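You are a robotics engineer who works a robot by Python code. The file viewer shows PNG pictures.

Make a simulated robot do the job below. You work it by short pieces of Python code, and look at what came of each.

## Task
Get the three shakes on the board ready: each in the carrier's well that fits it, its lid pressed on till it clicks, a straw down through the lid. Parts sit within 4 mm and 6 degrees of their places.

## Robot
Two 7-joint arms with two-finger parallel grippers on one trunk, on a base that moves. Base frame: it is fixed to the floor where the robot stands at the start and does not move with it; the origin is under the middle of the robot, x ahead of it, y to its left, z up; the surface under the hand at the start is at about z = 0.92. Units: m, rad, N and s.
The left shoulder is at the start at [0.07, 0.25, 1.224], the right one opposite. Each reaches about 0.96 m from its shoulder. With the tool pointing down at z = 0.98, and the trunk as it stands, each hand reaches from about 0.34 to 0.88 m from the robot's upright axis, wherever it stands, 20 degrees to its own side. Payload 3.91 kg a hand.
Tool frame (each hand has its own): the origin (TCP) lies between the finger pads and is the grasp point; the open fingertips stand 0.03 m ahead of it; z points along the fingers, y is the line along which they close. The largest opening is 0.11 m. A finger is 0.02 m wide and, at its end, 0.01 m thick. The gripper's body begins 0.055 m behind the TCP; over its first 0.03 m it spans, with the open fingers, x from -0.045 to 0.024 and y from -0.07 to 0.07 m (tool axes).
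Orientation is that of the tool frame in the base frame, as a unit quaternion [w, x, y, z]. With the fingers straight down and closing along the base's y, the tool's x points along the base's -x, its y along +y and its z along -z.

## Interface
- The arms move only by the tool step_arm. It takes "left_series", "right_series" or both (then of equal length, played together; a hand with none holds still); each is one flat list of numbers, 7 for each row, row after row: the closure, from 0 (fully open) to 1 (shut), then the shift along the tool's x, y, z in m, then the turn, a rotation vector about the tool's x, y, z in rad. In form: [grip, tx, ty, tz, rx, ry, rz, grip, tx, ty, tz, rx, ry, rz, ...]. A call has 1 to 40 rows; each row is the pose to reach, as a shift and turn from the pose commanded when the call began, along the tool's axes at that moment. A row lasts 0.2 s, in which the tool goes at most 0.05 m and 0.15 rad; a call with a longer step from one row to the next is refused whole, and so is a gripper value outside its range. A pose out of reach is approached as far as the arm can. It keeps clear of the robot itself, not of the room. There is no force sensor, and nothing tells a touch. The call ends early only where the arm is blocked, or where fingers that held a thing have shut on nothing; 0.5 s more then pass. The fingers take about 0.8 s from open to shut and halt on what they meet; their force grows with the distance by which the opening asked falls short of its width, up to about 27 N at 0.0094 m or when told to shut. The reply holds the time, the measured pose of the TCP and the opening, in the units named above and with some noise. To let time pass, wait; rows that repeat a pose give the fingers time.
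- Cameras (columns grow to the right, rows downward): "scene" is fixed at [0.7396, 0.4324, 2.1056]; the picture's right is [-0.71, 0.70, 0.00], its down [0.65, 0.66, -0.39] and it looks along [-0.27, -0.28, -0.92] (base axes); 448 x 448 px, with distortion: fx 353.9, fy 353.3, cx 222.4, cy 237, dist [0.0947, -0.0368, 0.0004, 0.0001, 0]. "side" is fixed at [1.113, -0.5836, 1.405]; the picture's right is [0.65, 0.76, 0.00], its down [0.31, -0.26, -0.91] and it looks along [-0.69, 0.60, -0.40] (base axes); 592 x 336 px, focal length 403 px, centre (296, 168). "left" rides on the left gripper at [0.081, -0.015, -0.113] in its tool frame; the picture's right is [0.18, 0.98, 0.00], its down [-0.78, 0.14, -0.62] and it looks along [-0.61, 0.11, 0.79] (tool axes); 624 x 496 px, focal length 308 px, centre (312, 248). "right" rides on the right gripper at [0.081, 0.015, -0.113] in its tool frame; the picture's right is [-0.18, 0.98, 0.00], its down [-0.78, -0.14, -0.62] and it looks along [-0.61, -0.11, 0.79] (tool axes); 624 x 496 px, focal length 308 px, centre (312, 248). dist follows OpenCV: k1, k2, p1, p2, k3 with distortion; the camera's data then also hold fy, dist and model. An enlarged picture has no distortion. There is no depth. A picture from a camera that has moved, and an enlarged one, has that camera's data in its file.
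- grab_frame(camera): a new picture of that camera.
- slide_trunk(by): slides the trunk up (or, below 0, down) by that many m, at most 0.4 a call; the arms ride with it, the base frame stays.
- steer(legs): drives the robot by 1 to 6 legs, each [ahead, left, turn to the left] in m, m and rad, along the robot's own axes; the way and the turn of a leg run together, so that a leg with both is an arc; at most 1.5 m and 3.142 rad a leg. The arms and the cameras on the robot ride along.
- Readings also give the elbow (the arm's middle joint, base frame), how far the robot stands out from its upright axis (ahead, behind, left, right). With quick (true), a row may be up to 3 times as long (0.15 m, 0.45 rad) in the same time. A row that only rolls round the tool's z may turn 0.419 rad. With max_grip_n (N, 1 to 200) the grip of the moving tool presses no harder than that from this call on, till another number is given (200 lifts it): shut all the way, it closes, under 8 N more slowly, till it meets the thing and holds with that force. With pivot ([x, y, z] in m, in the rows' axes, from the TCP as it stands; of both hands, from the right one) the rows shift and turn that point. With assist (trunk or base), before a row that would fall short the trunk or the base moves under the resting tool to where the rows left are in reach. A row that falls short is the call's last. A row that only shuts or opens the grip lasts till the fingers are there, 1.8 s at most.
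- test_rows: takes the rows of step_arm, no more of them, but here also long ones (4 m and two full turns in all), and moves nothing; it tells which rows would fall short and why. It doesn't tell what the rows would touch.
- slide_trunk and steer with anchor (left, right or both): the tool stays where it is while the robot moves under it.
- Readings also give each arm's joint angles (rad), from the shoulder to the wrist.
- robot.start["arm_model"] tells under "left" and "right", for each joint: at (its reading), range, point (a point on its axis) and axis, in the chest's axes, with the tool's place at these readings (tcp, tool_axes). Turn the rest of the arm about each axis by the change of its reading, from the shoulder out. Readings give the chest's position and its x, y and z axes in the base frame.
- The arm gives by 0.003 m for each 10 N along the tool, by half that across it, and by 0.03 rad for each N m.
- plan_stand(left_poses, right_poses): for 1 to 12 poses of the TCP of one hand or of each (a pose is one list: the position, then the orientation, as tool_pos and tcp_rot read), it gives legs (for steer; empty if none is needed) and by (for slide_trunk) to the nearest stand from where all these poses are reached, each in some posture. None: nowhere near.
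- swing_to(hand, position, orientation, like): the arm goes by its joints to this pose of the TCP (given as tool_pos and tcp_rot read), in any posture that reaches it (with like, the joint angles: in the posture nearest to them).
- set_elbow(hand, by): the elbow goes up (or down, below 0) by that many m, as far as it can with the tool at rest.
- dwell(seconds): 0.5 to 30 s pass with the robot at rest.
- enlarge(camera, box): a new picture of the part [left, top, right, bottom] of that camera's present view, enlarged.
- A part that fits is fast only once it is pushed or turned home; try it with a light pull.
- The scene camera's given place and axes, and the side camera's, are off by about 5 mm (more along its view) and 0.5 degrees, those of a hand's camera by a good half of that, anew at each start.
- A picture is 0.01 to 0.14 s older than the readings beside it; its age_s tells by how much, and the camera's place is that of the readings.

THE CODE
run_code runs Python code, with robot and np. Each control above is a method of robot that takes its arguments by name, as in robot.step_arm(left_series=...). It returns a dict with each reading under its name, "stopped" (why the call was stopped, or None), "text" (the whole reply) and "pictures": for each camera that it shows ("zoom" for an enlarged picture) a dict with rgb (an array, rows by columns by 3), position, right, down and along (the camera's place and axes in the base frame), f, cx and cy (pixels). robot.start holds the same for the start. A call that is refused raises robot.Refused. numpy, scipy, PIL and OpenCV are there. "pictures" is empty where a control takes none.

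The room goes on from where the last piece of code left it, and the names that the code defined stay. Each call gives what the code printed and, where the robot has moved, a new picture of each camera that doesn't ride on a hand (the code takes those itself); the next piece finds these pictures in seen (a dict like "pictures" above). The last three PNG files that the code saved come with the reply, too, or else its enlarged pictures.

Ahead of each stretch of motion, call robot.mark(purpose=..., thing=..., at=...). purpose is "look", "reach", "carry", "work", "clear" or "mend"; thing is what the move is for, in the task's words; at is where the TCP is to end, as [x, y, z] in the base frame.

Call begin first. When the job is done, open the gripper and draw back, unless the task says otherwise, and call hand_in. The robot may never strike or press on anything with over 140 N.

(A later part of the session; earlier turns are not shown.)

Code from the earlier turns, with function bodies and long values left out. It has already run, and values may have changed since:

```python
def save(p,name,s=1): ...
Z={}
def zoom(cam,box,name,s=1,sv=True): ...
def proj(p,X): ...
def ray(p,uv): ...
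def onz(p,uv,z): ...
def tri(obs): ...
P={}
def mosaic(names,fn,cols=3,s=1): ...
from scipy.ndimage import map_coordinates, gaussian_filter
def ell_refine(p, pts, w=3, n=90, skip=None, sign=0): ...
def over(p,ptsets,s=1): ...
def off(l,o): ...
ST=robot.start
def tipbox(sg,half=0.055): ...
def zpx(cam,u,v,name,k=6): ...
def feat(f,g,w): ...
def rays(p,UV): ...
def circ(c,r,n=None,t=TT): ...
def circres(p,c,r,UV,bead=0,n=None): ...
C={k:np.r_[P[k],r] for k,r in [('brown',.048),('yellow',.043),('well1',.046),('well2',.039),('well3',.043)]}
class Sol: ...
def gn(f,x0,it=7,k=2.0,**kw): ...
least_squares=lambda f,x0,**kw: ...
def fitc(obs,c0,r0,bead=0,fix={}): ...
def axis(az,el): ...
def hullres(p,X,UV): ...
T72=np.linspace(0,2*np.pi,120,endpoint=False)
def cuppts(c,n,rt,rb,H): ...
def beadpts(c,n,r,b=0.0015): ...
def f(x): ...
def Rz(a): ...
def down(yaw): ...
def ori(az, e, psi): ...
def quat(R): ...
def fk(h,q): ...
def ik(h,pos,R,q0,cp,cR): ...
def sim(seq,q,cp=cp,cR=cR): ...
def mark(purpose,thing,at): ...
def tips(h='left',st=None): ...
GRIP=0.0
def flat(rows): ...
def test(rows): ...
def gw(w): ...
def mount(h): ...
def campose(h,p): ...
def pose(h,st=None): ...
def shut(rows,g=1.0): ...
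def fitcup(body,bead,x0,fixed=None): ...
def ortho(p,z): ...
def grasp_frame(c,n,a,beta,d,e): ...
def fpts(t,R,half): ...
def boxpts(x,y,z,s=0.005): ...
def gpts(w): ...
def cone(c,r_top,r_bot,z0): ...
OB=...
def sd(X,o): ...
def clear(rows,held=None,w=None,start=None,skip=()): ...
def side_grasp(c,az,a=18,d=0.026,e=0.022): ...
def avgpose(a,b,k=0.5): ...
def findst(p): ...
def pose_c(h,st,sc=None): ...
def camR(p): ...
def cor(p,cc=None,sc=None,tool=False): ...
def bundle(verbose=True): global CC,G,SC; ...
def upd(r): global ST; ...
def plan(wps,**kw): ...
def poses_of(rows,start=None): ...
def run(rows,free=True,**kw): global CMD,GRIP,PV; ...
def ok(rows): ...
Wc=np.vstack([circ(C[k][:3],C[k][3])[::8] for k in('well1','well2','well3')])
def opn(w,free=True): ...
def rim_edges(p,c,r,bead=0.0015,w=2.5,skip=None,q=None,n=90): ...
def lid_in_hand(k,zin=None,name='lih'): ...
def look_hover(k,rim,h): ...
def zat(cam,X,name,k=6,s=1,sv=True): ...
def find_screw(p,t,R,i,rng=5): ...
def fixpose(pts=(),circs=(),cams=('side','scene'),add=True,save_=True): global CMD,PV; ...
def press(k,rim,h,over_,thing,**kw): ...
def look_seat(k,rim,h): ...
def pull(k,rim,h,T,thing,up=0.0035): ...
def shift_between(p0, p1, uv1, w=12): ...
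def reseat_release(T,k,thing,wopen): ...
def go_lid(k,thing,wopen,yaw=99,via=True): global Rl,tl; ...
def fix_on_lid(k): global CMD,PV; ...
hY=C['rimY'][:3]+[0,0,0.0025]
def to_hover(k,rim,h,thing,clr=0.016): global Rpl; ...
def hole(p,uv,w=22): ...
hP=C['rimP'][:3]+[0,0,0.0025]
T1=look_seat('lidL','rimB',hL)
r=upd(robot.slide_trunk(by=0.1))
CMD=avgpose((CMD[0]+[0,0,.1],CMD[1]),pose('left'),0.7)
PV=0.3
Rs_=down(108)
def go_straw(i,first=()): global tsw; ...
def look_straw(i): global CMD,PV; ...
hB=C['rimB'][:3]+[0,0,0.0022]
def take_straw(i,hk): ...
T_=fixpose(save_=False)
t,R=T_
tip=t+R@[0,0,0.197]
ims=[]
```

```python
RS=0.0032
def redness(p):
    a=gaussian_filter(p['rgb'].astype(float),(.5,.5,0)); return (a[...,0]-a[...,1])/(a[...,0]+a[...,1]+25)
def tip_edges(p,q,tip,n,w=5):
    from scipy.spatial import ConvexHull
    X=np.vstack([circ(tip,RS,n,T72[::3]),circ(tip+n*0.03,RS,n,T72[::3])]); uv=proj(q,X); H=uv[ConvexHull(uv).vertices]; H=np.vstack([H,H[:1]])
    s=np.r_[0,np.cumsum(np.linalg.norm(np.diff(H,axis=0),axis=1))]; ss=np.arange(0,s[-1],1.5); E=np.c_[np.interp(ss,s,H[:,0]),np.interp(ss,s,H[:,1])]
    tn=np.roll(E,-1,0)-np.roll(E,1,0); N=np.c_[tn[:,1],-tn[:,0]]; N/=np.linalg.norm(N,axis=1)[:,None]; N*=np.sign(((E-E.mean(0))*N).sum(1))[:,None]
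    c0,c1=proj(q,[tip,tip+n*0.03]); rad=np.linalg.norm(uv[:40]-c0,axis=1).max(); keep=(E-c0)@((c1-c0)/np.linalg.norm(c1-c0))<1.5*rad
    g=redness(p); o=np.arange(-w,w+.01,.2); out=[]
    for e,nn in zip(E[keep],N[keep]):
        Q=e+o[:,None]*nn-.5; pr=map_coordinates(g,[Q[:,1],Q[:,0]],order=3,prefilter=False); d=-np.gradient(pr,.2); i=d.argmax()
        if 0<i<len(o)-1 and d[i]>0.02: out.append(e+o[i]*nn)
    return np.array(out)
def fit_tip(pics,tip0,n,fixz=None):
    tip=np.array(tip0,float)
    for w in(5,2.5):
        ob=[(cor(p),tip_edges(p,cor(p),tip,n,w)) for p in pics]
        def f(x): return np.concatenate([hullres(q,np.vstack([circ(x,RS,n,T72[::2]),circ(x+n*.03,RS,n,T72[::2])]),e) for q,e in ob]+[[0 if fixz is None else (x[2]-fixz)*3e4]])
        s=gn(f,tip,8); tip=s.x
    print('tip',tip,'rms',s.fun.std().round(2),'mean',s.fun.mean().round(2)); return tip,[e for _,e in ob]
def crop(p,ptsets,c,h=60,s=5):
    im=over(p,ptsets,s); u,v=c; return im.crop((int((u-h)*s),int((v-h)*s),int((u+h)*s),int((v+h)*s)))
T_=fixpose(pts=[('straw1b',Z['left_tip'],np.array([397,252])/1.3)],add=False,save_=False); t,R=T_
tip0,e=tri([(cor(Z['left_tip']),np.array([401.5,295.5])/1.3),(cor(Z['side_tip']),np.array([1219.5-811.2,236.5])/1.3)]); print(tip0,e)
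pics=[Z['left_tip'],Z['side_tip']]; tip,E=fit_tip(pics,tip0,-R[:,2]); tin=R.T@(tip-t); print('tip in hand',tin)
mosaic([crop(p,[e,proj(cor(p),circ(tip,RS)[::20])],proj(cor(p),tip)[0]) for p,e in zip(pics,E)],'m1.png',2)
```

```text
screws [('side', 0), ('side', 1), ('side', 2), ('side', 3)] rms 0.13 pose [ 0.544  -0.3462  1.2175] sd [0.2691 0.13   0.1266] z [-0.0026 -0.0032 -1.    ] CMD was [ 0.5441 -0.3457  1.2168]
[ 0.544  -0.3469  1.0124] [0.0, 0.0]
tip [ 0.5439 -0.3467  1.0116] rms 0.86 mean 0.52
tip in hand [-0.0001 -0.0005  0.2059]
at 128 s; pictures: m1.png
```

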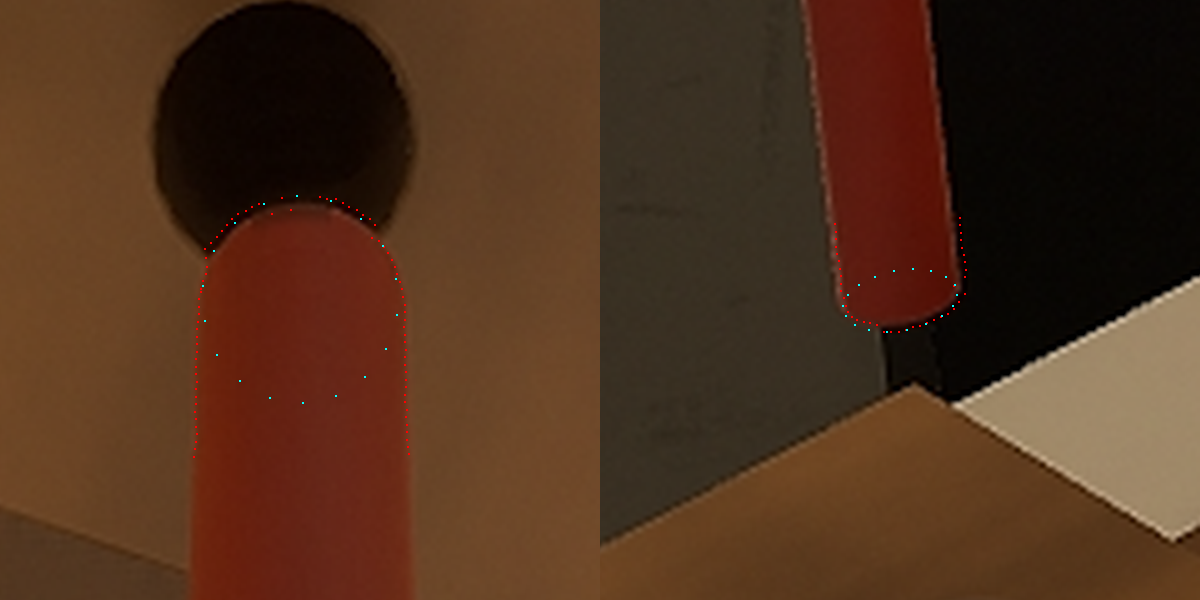

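```python
def redness(p):
    a=gaussian_filter(p['rgb'].astype(float),(.5,.5,0)); return (a[...,0]-1.6*a[...,1]+0.6*a[...,2])/150
tip,E=fit_tip(pics,tip0,-R[:,2]); tin=R.T@(tip-t); print('tip in hand',tin)
CMD=avgpose(CMD,T_,0.6)
def straw_over(hk,h=0.018):
    t,R=CMD; th=P[hk]+[0,0,h]-Rs_@tin; held=np.array([tin*s for s in np.linspace(0,1,40)])
    wps=[(t+[0.002,0.10,0.045],Rs_,1,0.9)]
    if hk!='holeB': wps+=[([.545,.36,1.31],Rs_,1,0.9),([th[0]+.005,th[1]-.025,1.305],Rs_,1,0.8)]
    else: wps+=[(th+[0,-.05,.012],Rs_,1,0.9)]
    rows=plan(wps+[(th,Rs_,1,0.35)],ramp=4); clear(rows,held,0.006); ok(rows); run(rows)
def look_tip(hk,side=True):
    T=fixpose(add=False,save_=False); t,R=T; tip=t+R@tin
    pl=zat('left',tip,'left_tip',6,1,False); pd=zat('side',tip,'side_tip',6,1,False)
    mosaic([crop(p,[proj(cor(p),circ(P[hk],.0041)[::20]),proj(cor(p),circ(tip,RS)[::20])],proj(cor(p),(tip+P[hk])/2)[0],60,7) for p in(pl,pd)],'m1.png',2)
    print('tip-hole mm',(tip-P[hk])*1000,'crop origins',[proj(cor(p),(tip+P[hk])/2)[0]-60 for p in(pl,pd)]); return T
straw_over('holeY'); T_=look_tip('holeY')
```

```text
tip [ 0.5439 -0.3466  1.012 ] rms 0.58 mean 0.54
tip in hand [-0.0001 -0.0004  0.2055]
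clearances {'yellow': (0.0158, 31.0), 'brown': (0.0269, 23.0)}
32 rows: left hand would fall short: row 17, 18, 19, 20, 21, 22, 23, 24, 25, 26, 27, 28, 29, 30, 31, 32 (row 17: joint 6 at its end (1 is at the shoulder); short by 0.018 m and 0.0 rad; another posture of the arm reaches the last pose; with assist the robot looks for a place from which the rows are in reach)
Traceback (most recent call last):
  File "code74", line 17, in <module>
    straw_over('holeY'); T_=look_tip('holeY')
    ~~~~~~~~~~^^^^^^^^^
  File "code74", line 11, in straw_over
    rows=plan(wps+[(th,Rs_,1,0.35)],ramp=4); clear(rows,held,0.006); ok(rows); run(rows)
                                                                     ~~^^^^^^
  File "code43", line 23, in ok
    r=robot.test_rows(left_series=flat(rows)); print(len(rows),'rows:',r['text']); assert 'every row' in r['text']; return rows
                                                                                          ^^^^^^^^^^^^^^^^^^^^^^^^
AssertionError
at 128 s; pictures: scene, side
```

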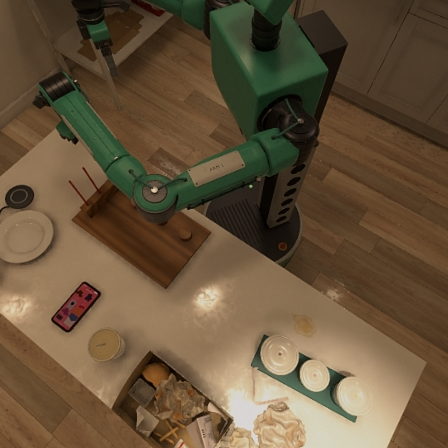

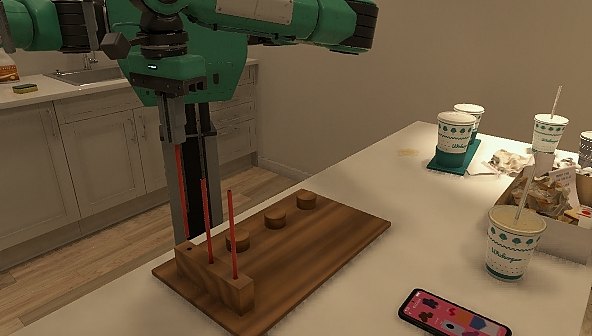

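```python
r=upd(robot.slide_trunk(by=0.09)); print(r['stopped'],r['chest position'],pose('left')[0]); CMD=avgpose((CMD[0]+[0,0,.09],CMD[1]),pose('left'),0.7); PV=0.3
def straw_over(hk,h=0.018):
    t,R=CMD; th=P[hk]+[0,0,h]-Rs_@tin; held=np.array([tin*s for s in np.linspace(0,1,40)])
    wps=[(t+[-0.004,0.10,0.04],Rs_,1,0.9)] if t[2]<1.26 else []
    if hk!='holeB': wps+=[([.535,.36,1.308],Rs_,1,0.9),([th[0]+.002,th[1]-.02,1.303],Rs_,1,0.8)]
    else: wps+=[(th+[0,-.05,.012],Rs_,1,0.9)]
    rows=plan(wps+[(th,Rs_,1,0.35)],ramp=4); clear(rows,held,0.006); ok(rows); run(rows)
straw_over('holeY'); T_=look_tip('holeY')
```

```text
None [0.0191, -0.0751, 1.4136] [ 0.5443 -0.347   1.3054]
clearances {'yellow': (0.0158, 31.0), 'brown': (0.025, 22.5)}
32 rows: every row is in reach
stopped: None | t 136.3 pos [0.5001 0.688  1.2749] err mm [-3.2  0.2  2.7] rot err mrad [1.1 0.9 6.8] w 0.0056 q [1.449, 2.033, -1.389, 1.278, -1.541, 1.653, -1.62]
screws [('side', 0), ('side', 1), ('side', 2), ('side', 3), ('scene', 1), ('scene', 2), ('scene', 3)] rms 0.25 pose [0.5005 0.6887 1.2746] sd [0.1508 0.1609 0.1778] z [-0.001  0.001 -1.   ] CMD was [0.5013 0.6879 1.2739]
tip-hole mm [-2.9685  1.0988 20.3399] crop origins [array([250.2653, 161.168 ]), array([239.2842, 125.3723])]
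at 136 s; pictures: scene, side, m1.png
```

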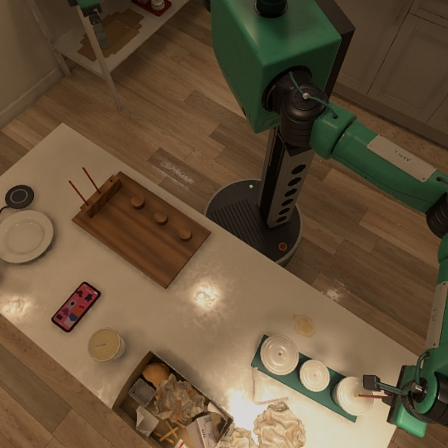

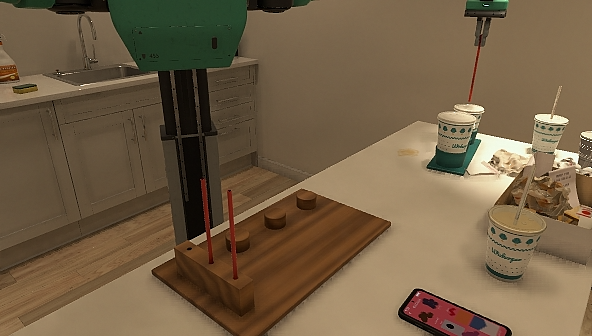

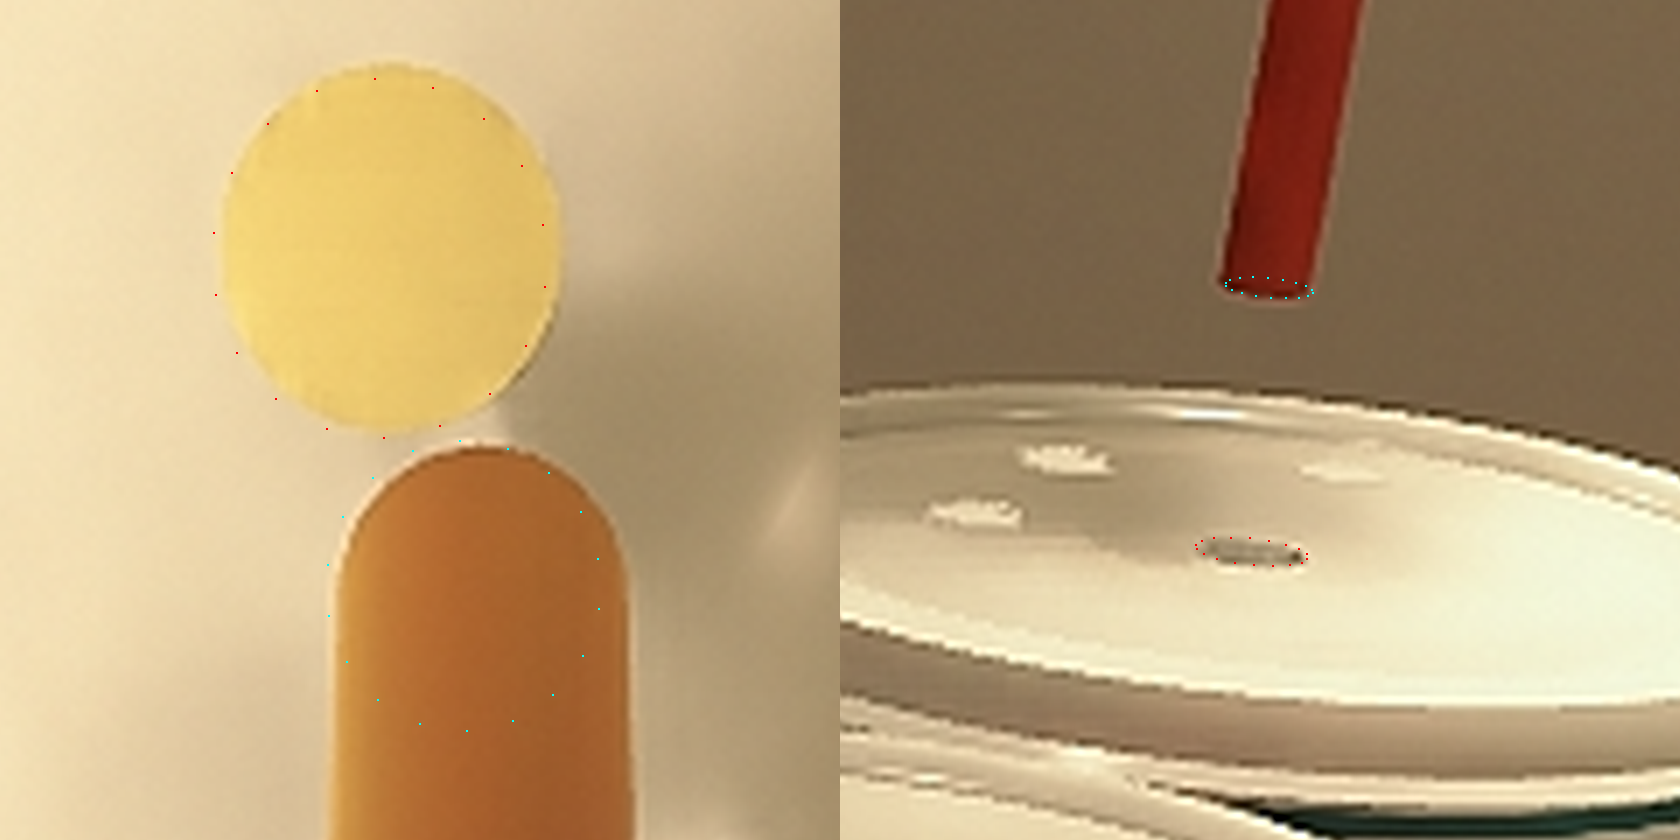

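```python
def redness(p):
    a=gaussian_filter(p['rgb'].astype(float),(.5,.5,0)); return (a[...,0]-1.5*a[...,1])/150
def rel_tip(hk,T):
    global tin
    t,R=T; p=Z['left_tip']; q=cor(p); tip=t+R@tin
    tip,E=fit_tip([p],tip,-R[:,2],fixz=tip[2])
    a=gaussian_filter(p['rgb'].astype(float),(.7,.7,0)); g=(a[...,0]-a[...,2])/(a.sum(2)+10); c=P[hk].copy()
    S=np.vstack([circ(tip,RS),circ(tip-R[:,2]*.05,RS)])
    for w in(6,2.5):
        uv=proj(q,circ(c,.0042))[::4]; N=uv-uv.mean(0); N/=np.linalg.norm(N,axis=1)[:,None]; o=np.arange(-w,w+.01,.2); out=[]
        for e,nn in zip(uv,N):
            Q=e+o[:,None]*nn
            if hullres(q,S[::6],Q[[0,len(o)//2,-1]]).min()<2.5: continue
            d=-np.gradient(map_coordinates(g,[Q[:,1]-.5,Q[:,0]-.5],order=3,prefilter=False),.2); i=d.argmax()
            if 0<i<len(o)-1 and d[i]>0.004: out.append(Q[i])
        out=np.array(out); s=gn(lambda x:circres(q,np.r_[x,c[2]],.0042,out),c[:2],6); c[:2]=s.x
    d=tip-c; print('measured tip-hole mm',d*1000,'edge pts',len(out),'rms',s.fun.std().round(2),s.fun.mean().round(2))
    mosaic([crop(p,[out,E[0]],proj(q,(tip+c)/2)[0],50,6),crop(Z['side_tip'],[proj(cor(Z['side_tip']),circ(P[hk],.0042)[::20]),proj(cor(Z['side_tip']),circ(P[hk]+d,RS)[::20])],proj(cor(Z['side_tip']),c)[0],50,6)],'m1.png',2); return d
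def shift(wps,free=True,**kw):
    return run(plan([(CMD[0]+np.array(d),CMD[1],GRIP,v) for d,v in wps],ramp=4),free=free,**kw)
d=rel_tip('holeY',T_); assert np.abs(d[:2]-[-.0032,.0015]).max()<0.0007
CMD=T_; PV=0.05
shift([([-d[0],-d[1],-d[2]+0.003],0.12)]); T_=look_tip('holeY'); d=rel_tip('holeY',T_)
```

```text
tip [0.5003 0.6889 1.0691] rms 0.51 mean 0.54
measured tip-hole mm [-3.1914  1.2534 20.3427] edge pts 83 rms 0.3 -0.04
stopped: None | t 138.1 pos [0.5027 0.6873 1.2563] err mm [-1.  -0.1 -0.9] rot err mrad [-0.   0.1 -0.4] w 0.0056 q [1.45, 2.032, -1.44, 1.285, -1.527, 1.604, -1.613]
screws [('side', 0), ('side', 1), ('side', 2), ('side', 3), ('scene', 0), ('scene', 1), ('scene', 2), ('scene', 3)] rms 0.24 pose [0.5031 0.6867 1.256 ] sd [0.1427 0.1489 0.1806] z [-0.0011  0.0011 -1.    ] CMD was [0.5036 0.6874 1.2571]
tip-hole mm [-0.3793 -0.8269  1.725 ] crop origins [array([254.2044, 186.0213]), array([240.868 , 107.8816])]
tip [0.503  0.6871 1.0505] rms 0.61 mean 0.53
measured tip-hole mm [-0.5394 -0.3486  1.7277] edge pts 45 rms 0.14 -0.04
at 138 s; pictures: scene, side, m1.png
```

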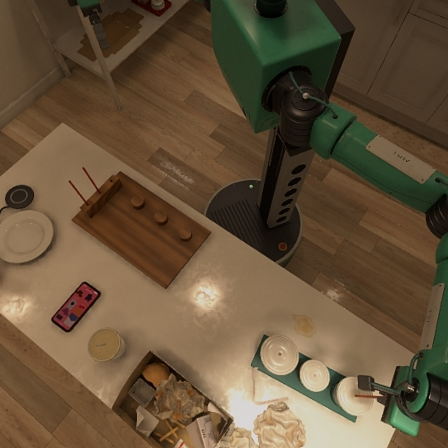

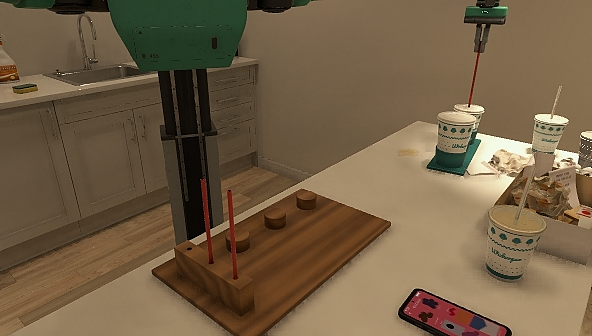

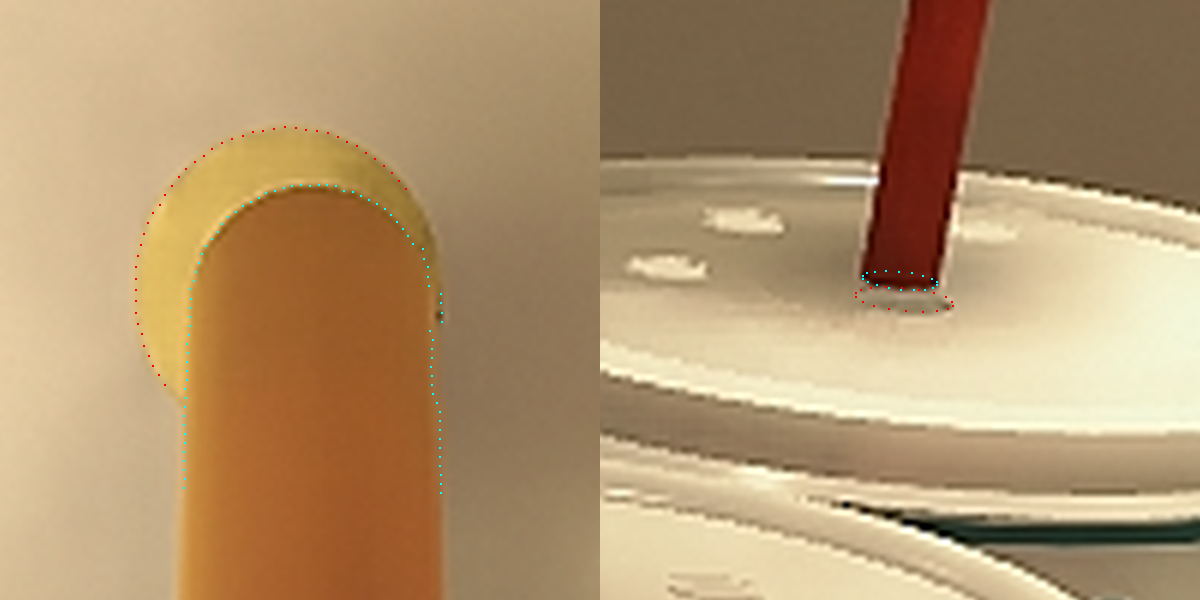

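```python
def start_in(hk,d):
    mark('work','straw',[*P[hk][:2],1.14])
    shift([([-d[0],-d[1],-min(0.0012,d[2]/2)],0.03),([-d[0],-d[1],-d[2]-0.012],0.1)])
def look_in(hk):
    T=fixpose(add=False,save_=False); t,R=T; print('tip z if no slip',(t+R@tin)[2],'axis at hole mm',((t+(R@tin)*(P[hk][2]-t[2])/(R@tin)[2])-P[hk])*1000)
    a=zoom('left',[252,70,372,330],'lin',1,False); a['st']=ST; b=zat('side',(t+P[hk])/2,'sin',3.5,1,False); c=zat('left',P[hk],'lh',6,1,False)
    top=t+R@[0,0,tin[2]-0.211]
    mosaic([over(a,[proj(cor(a),circ(top,RS)[::30])],1.4),over(c,[],1.4),over(b,[proj(cor(b),[top])],1.4)],'m1.png',2); return T
start_in('holeY',d); T_=look_in('holeY')
```

```text
stopped: None | t 139.3 pos [0.5047 0.6863 1.243 ] err mm [ 0.5 -1.5 -0.4] rot err mrad [ 1.   0.6 -0.4] w 0.0056 q [1.452, 2.028, -1.478, 1.285, -1.518, 1.571, -1.613]
screws [('side', 0), ('side', 1), ('side', 2), ('side', 3), ('scene', 0), ('scene', 1), ('scene', 2), ('scene', 3)] rms 0.25 pose [0.5049 0.6868 1.2421] sd [0.1435 0.1502 0.1837] z [-0.0016  0.0019 -1.    ] CMD was [0.5042 0.6876 1.2434]
tip z if no slip 1.0366035183160653 axis at hole mm [ 1.2345 -0.6073  0.    ]
at 139 s; pictures: scene, side, m1.png
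```

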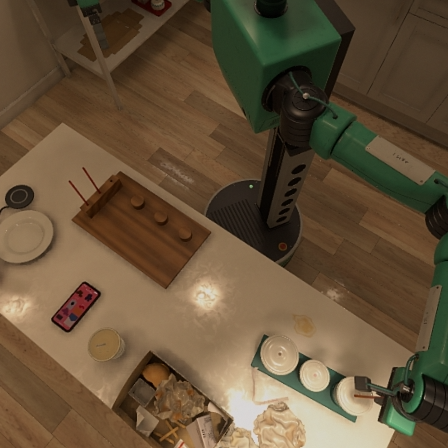

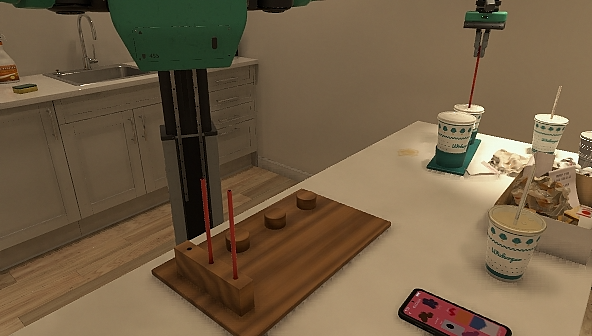

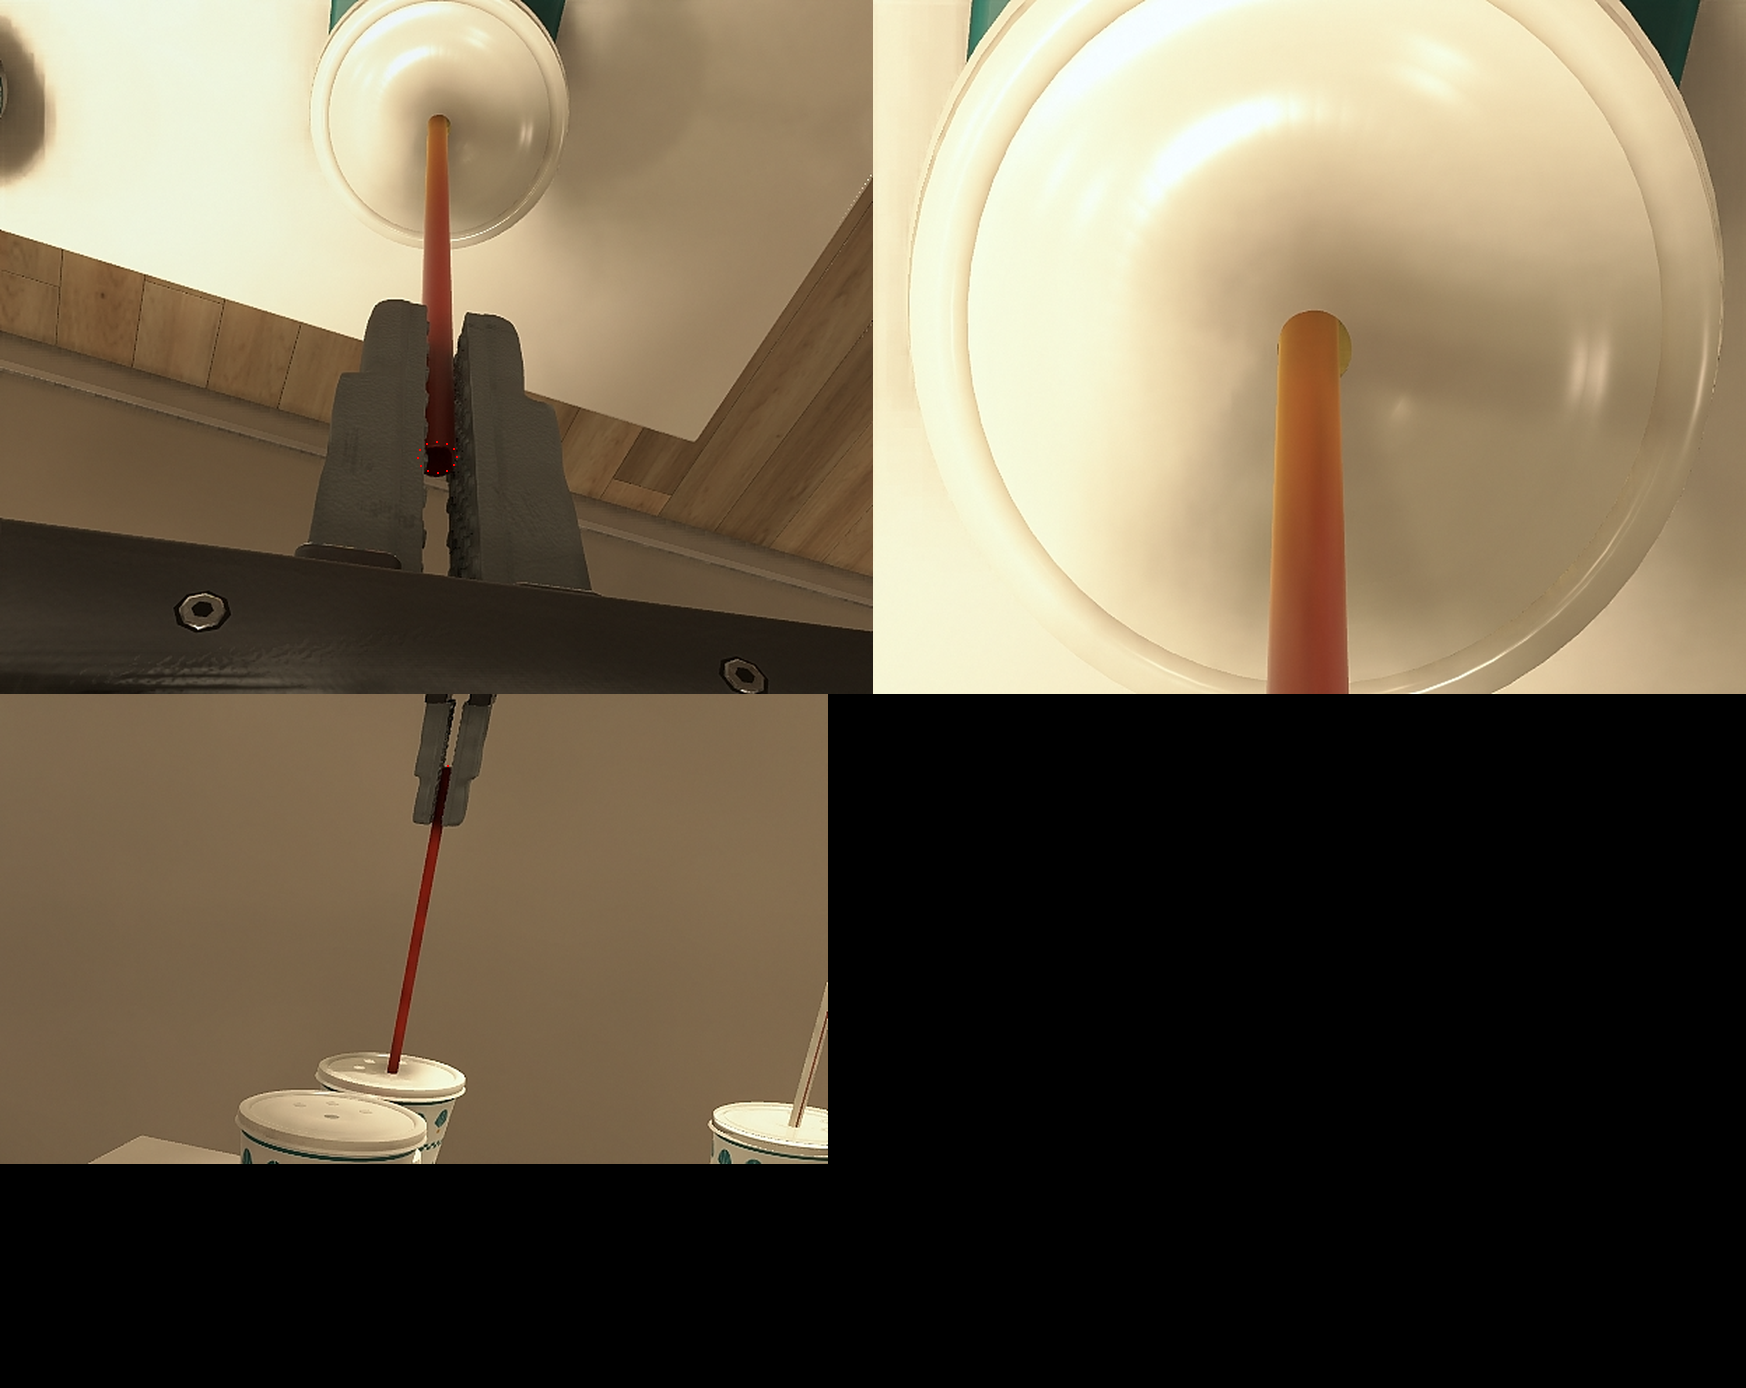

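```python
CMD=avgpose(CMD,T_,0.6)
def axis_off(hk): 
    t,R=CMD; return (t+(R@tin)*(P[hk][2]-t[2])/(R@tin)[2])-P[hk]
o_=axis_off('holeY'); print(o_)
shift([([-o_[0],-o_[1],-0.015],0.25),([-o_[0],-o_[1],-0.055],0.3)]); T_=look_in('holeY')
```

```text
[ 0.001  -0.0004  0.    ]
stopped: None | t 141.0 pos [0.5034 0.6859 1.1881] err mm [-0.1 -1.5  0.5] rot err mrad [-0.4 -0.8  0.9] w 0.0056 q [1.503, 2.025, -1.646, 1.285, -1.504, 1.447, -1.614]
screws [('side', 0), ('side', 1), ('side', 2), ('side', 3), ('scene', 0), ('scene', 1), ('scene', 2), ('scene', 3)] rms 0.29 pose [0.5027 0.687  1.187 ] sd [0.1497 0.1585 0.1937] z [-0.0006  0.0011 -1.    ] CMD was [0.5036 0.6872 1.1877]
tip z if no slip 0.9814812047966797 axis at hole mm [-0.7644 -0.6968  0.    ]
at 141 s; pictures: scene, side, m1.png
```

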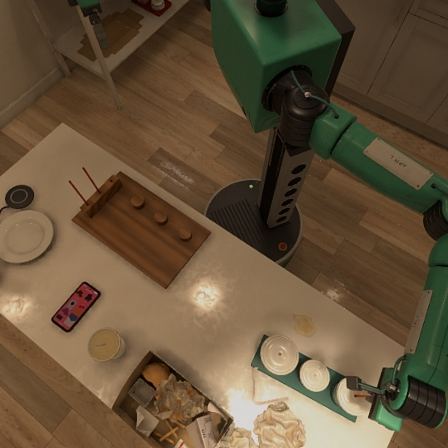

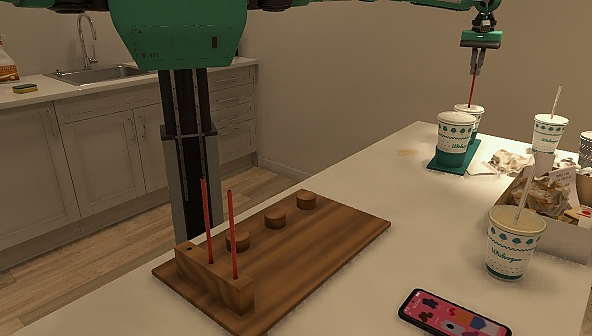

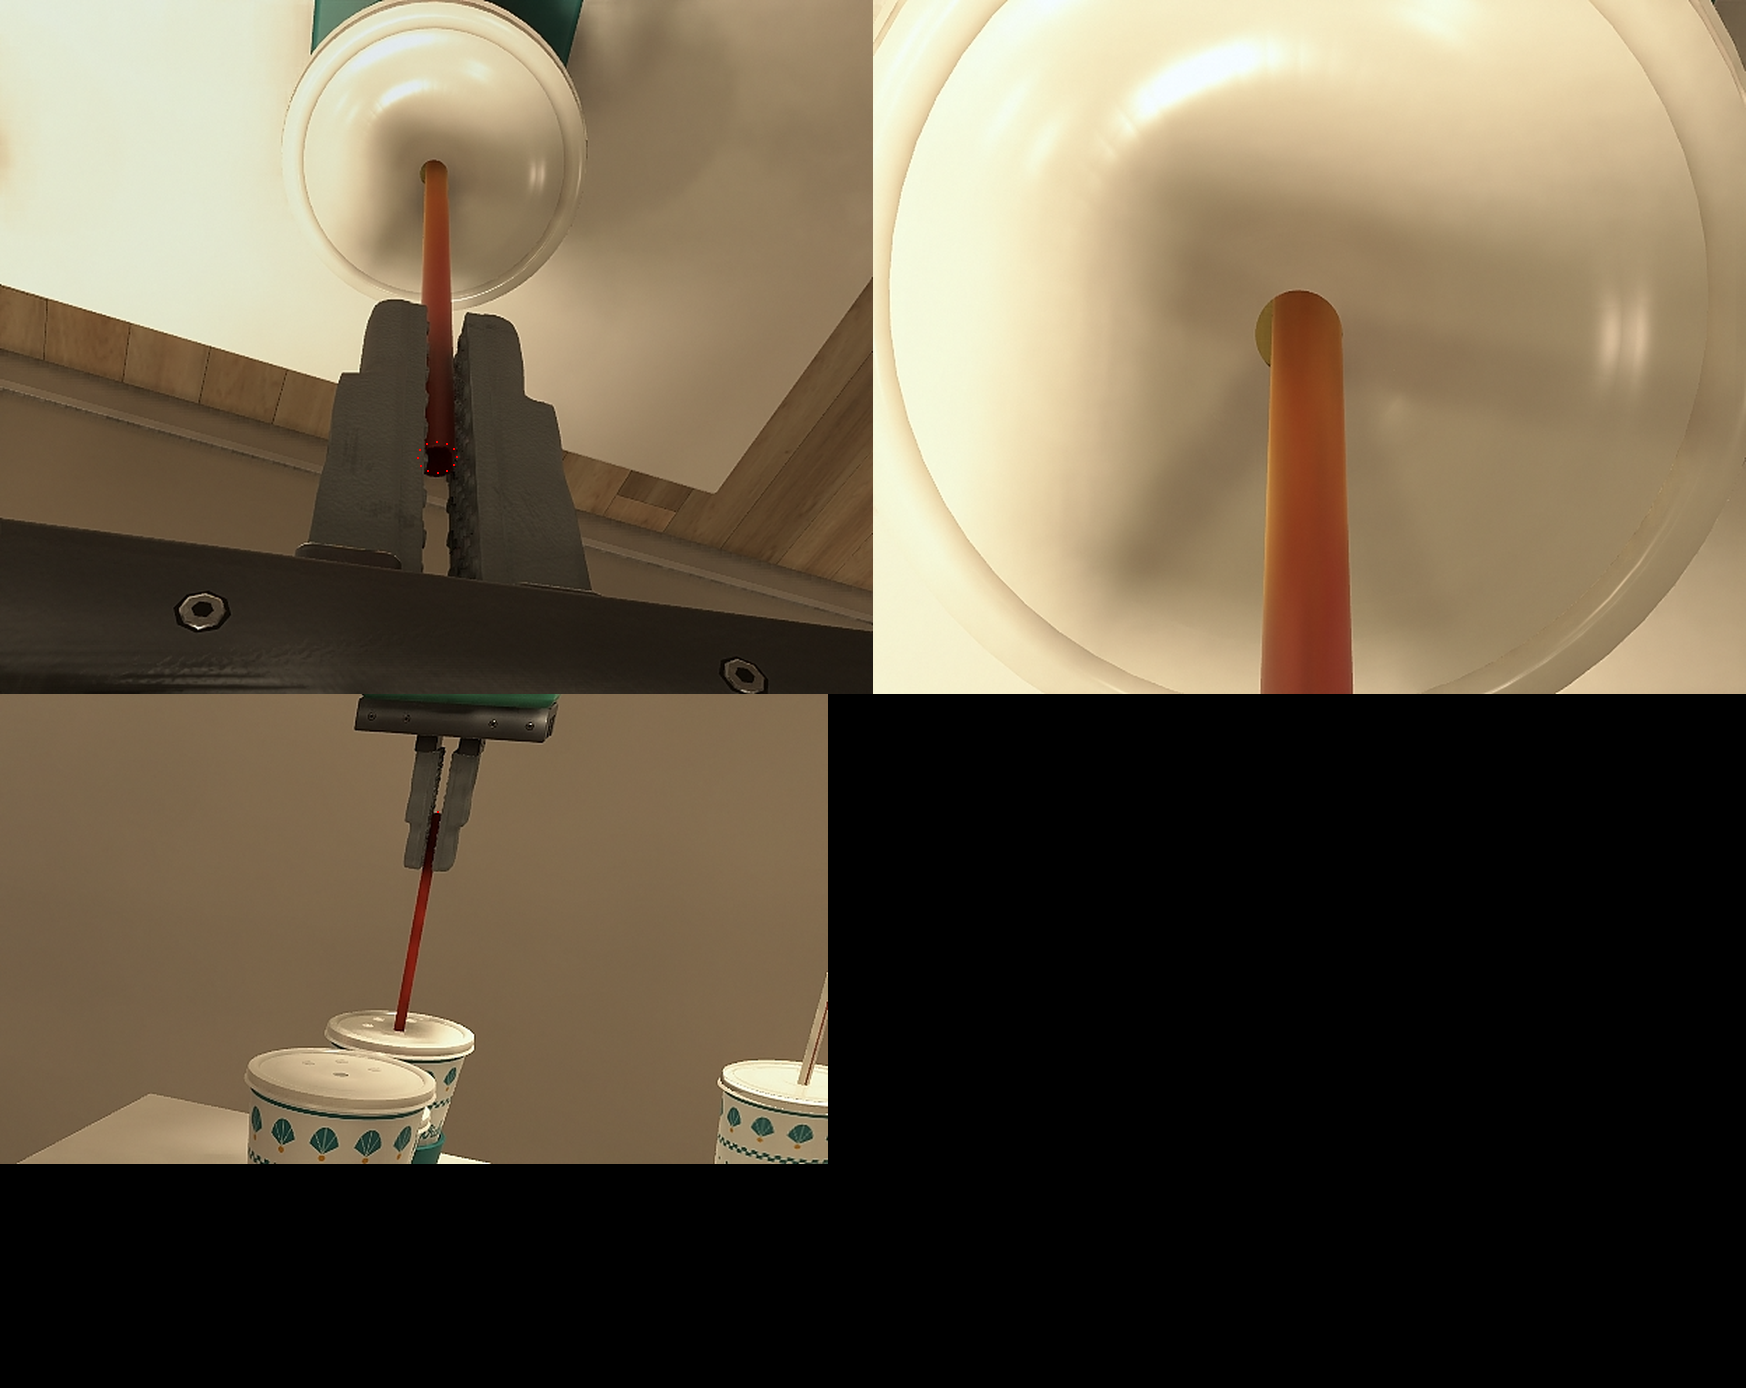

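```python
CMD=avgpose(CMD,T_,0.5); o_=axis_off('holeY'); dz=0.9305-(CMD[0]+CMD[1]@tin)[2]; print(o_,dz)
shift([([-o_[0],-o_[1],dz+0.02],0.3),([-o_[0],-o_[1],dz],0.15)],free=False); T_=look_in('holeY')
```

```text
[-0.0004 -0.0006  0.    ] -0.05134257017760224
stopped: None | t 142.6 pos [0.5026 0.6869 1.1434] err mm [-1.  -0.8  7.4] rot err mrad [ 1.8 -0.9 -0.2] w 0.0056 q [1.529, 1.998, -1.782, 1.255, -1.478, 1.337, -1.627]
screws [('side', 0), ('side', 1), ('side', 2), ('side', 3), ('scene', 0), ('scene', 1), ('scene', 2), ('scene', 3)] rms 0.19 pose [0.5031 0.6868 1.142 ] sd [0.1535 0.1634 0.2015] z [-0.0001  0.0032 -1.    ] CMD was [0.5035 0.6877 1.136 ]
tip z if no slip 0.9365012701774544 axis at hole mm [-0.3919 -0.7739  0.    ]
at 143 s; pictures: scene, side, m1.png
```

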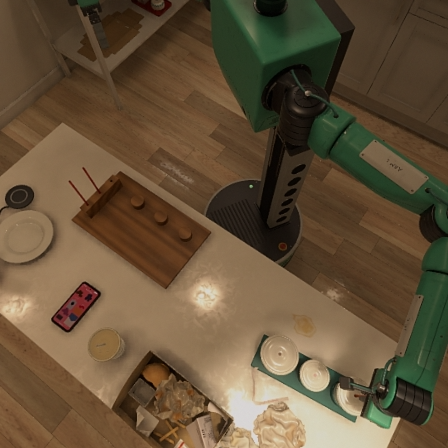

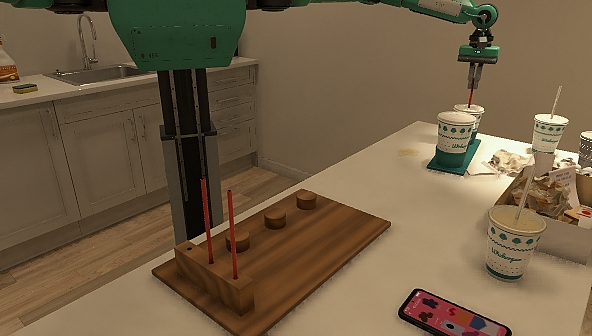

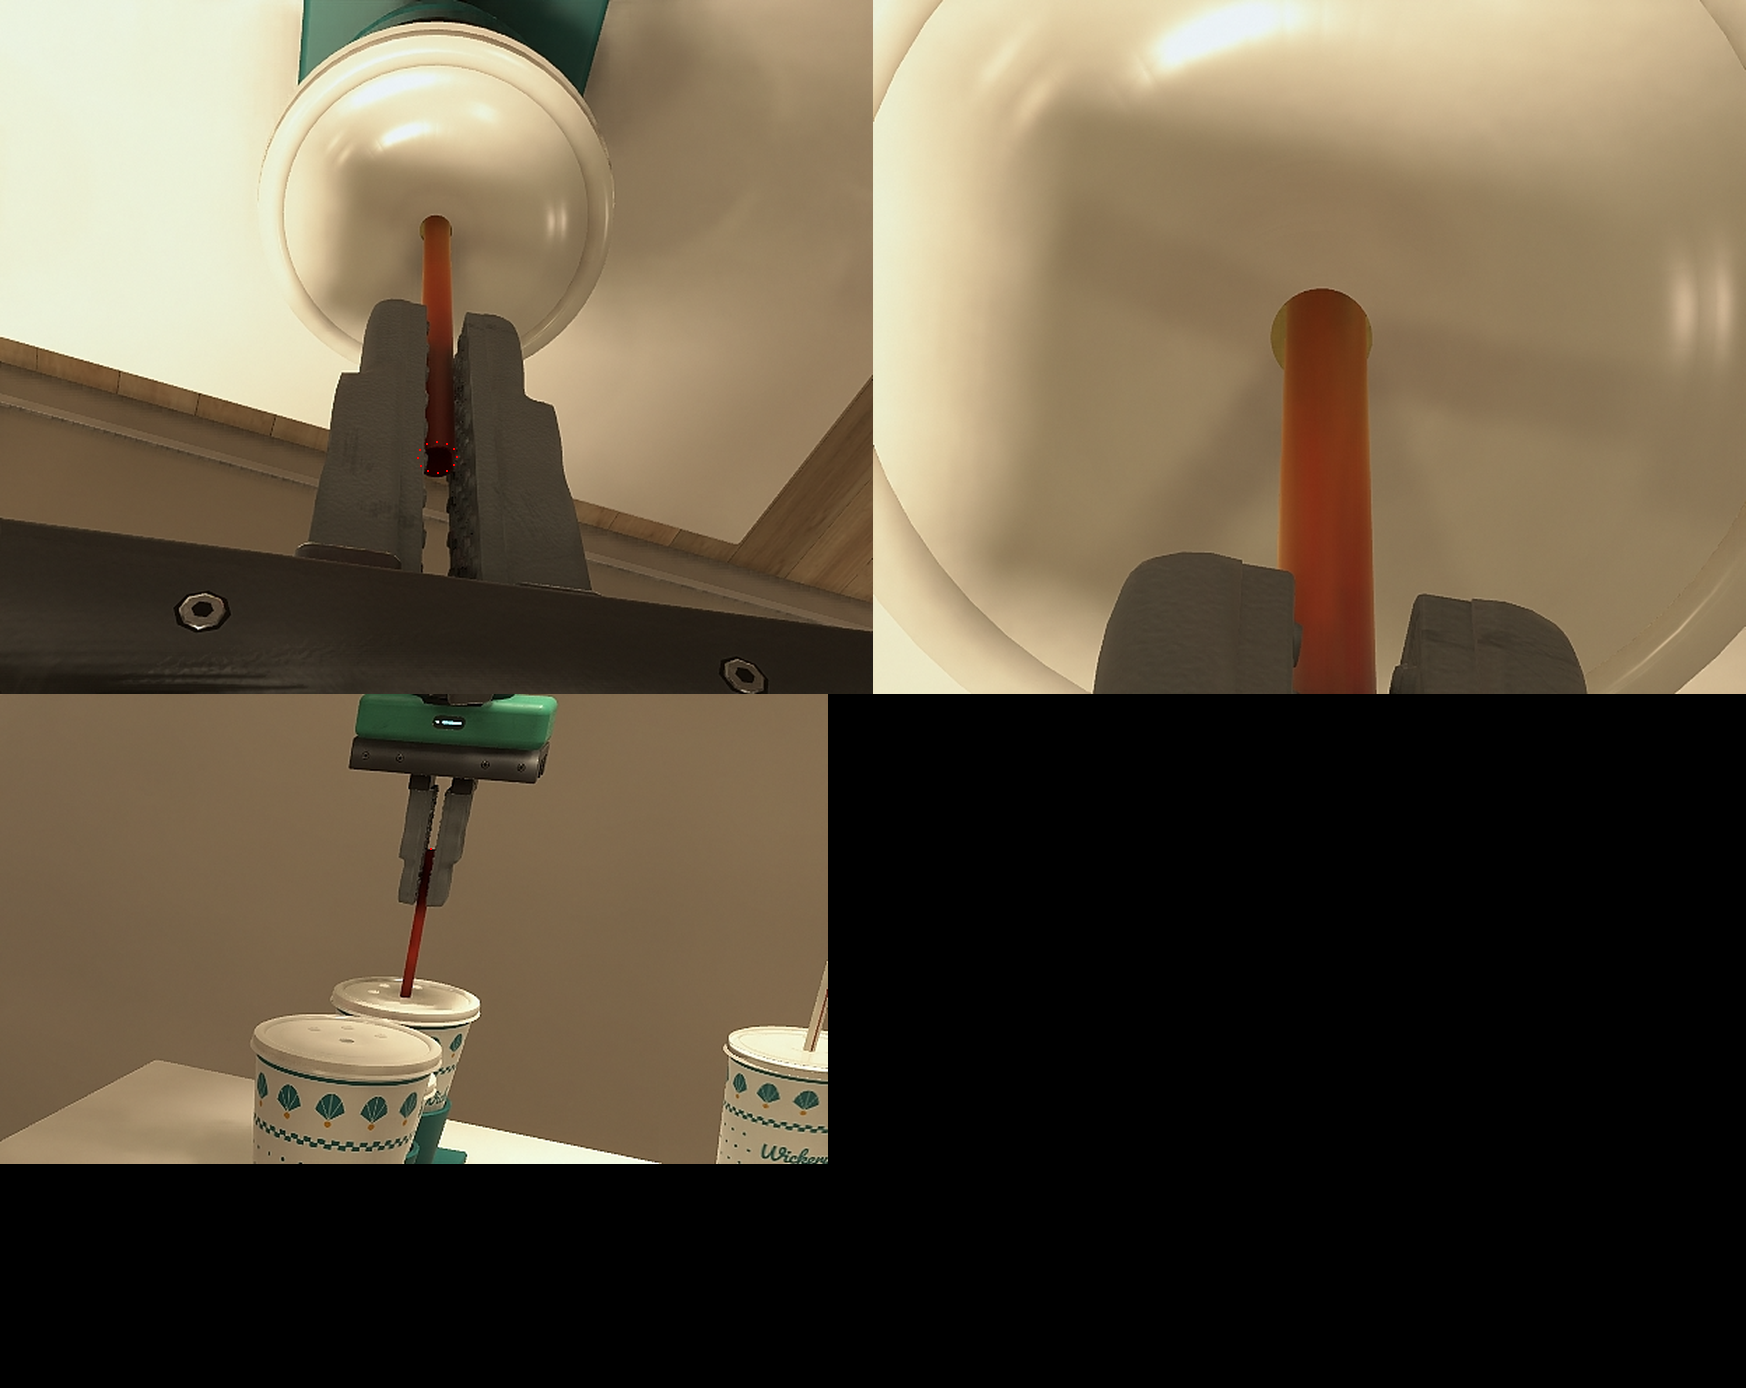

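```python
def release_straw(T,hk):
    mark('clear','straw',T[0]+[0,0,0.055]); up=max(0,T[0][2]-CMD[0][2]-0.001)
    run([[gw(.026),0,0,-up,0,0,0]]); OB['s'+hk]=cone([*P[hk][:2],1.148],.004,.004,1.0)
release_straw(T_,'holeY'); assert ST['left_gripper_width']>0.02
t,R=CMD; go_straw(2,[(t+[0,0,0.045],Rs_,GRIP,0.6),([.53,.55,1.205],Rs_,GRIP)]); look_straw(2)
def view_carrier():
    ims=[]
    for c,k in(('scene',2.8),('side',3.3)):
        p=zat(c,[.537,.6,1.05],'v'+c,k,1,False); ims.append(over(p,[proj(cor(p),[[*P[h][:2],1.1475] for h in('holeB','holeP','holeY')]),proj(cor(p),[P[h] for h in('holeB','holeP','holeY')])],1.6))
    mosaic(ims,'m2.png',2)
view_carrier()
```

```text
stopped: None | t 143.5 pos [0.5029 0.6885 1.1421] err mm [-0.6  0.8  1.1] rot err mrad [ 1.4 -0.3 -0.2] w 0.0262 q [1.525, 2.002, -1.777, 1.26, -1.478, 1.339, -1.623]
clearances {'straw2': (0.0137, 27.0), 'straw3': (0.0337, 26.0), 'sholeY': (0.0089, 1.0)}
28 rows: every row is in reach
stopped: None | t 149.7 pos [ 0.5985 -0.3369  1.1862] err mm [-4.8 -0.9  1.9] rot err mrad [ 4.6  0.1 -2.7] w 0.0262 q [1.497, 0.171, -1.545, 1.323, -1.646, 1.569, 0.272]
screws [('side', 0), ('side', 1), ('side', 2), ('side', 3)] rms 0.22 pose [ 0.5982 -0.3376  1.1863] sd [0.5962 0.2867 0.2045] z [-0.0002  0.0047 -1.    ] CMD was [ 0.6007 -0.3365  1.1854]
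at 150 s; pictures: scene, side, m1.png, m2.png
```

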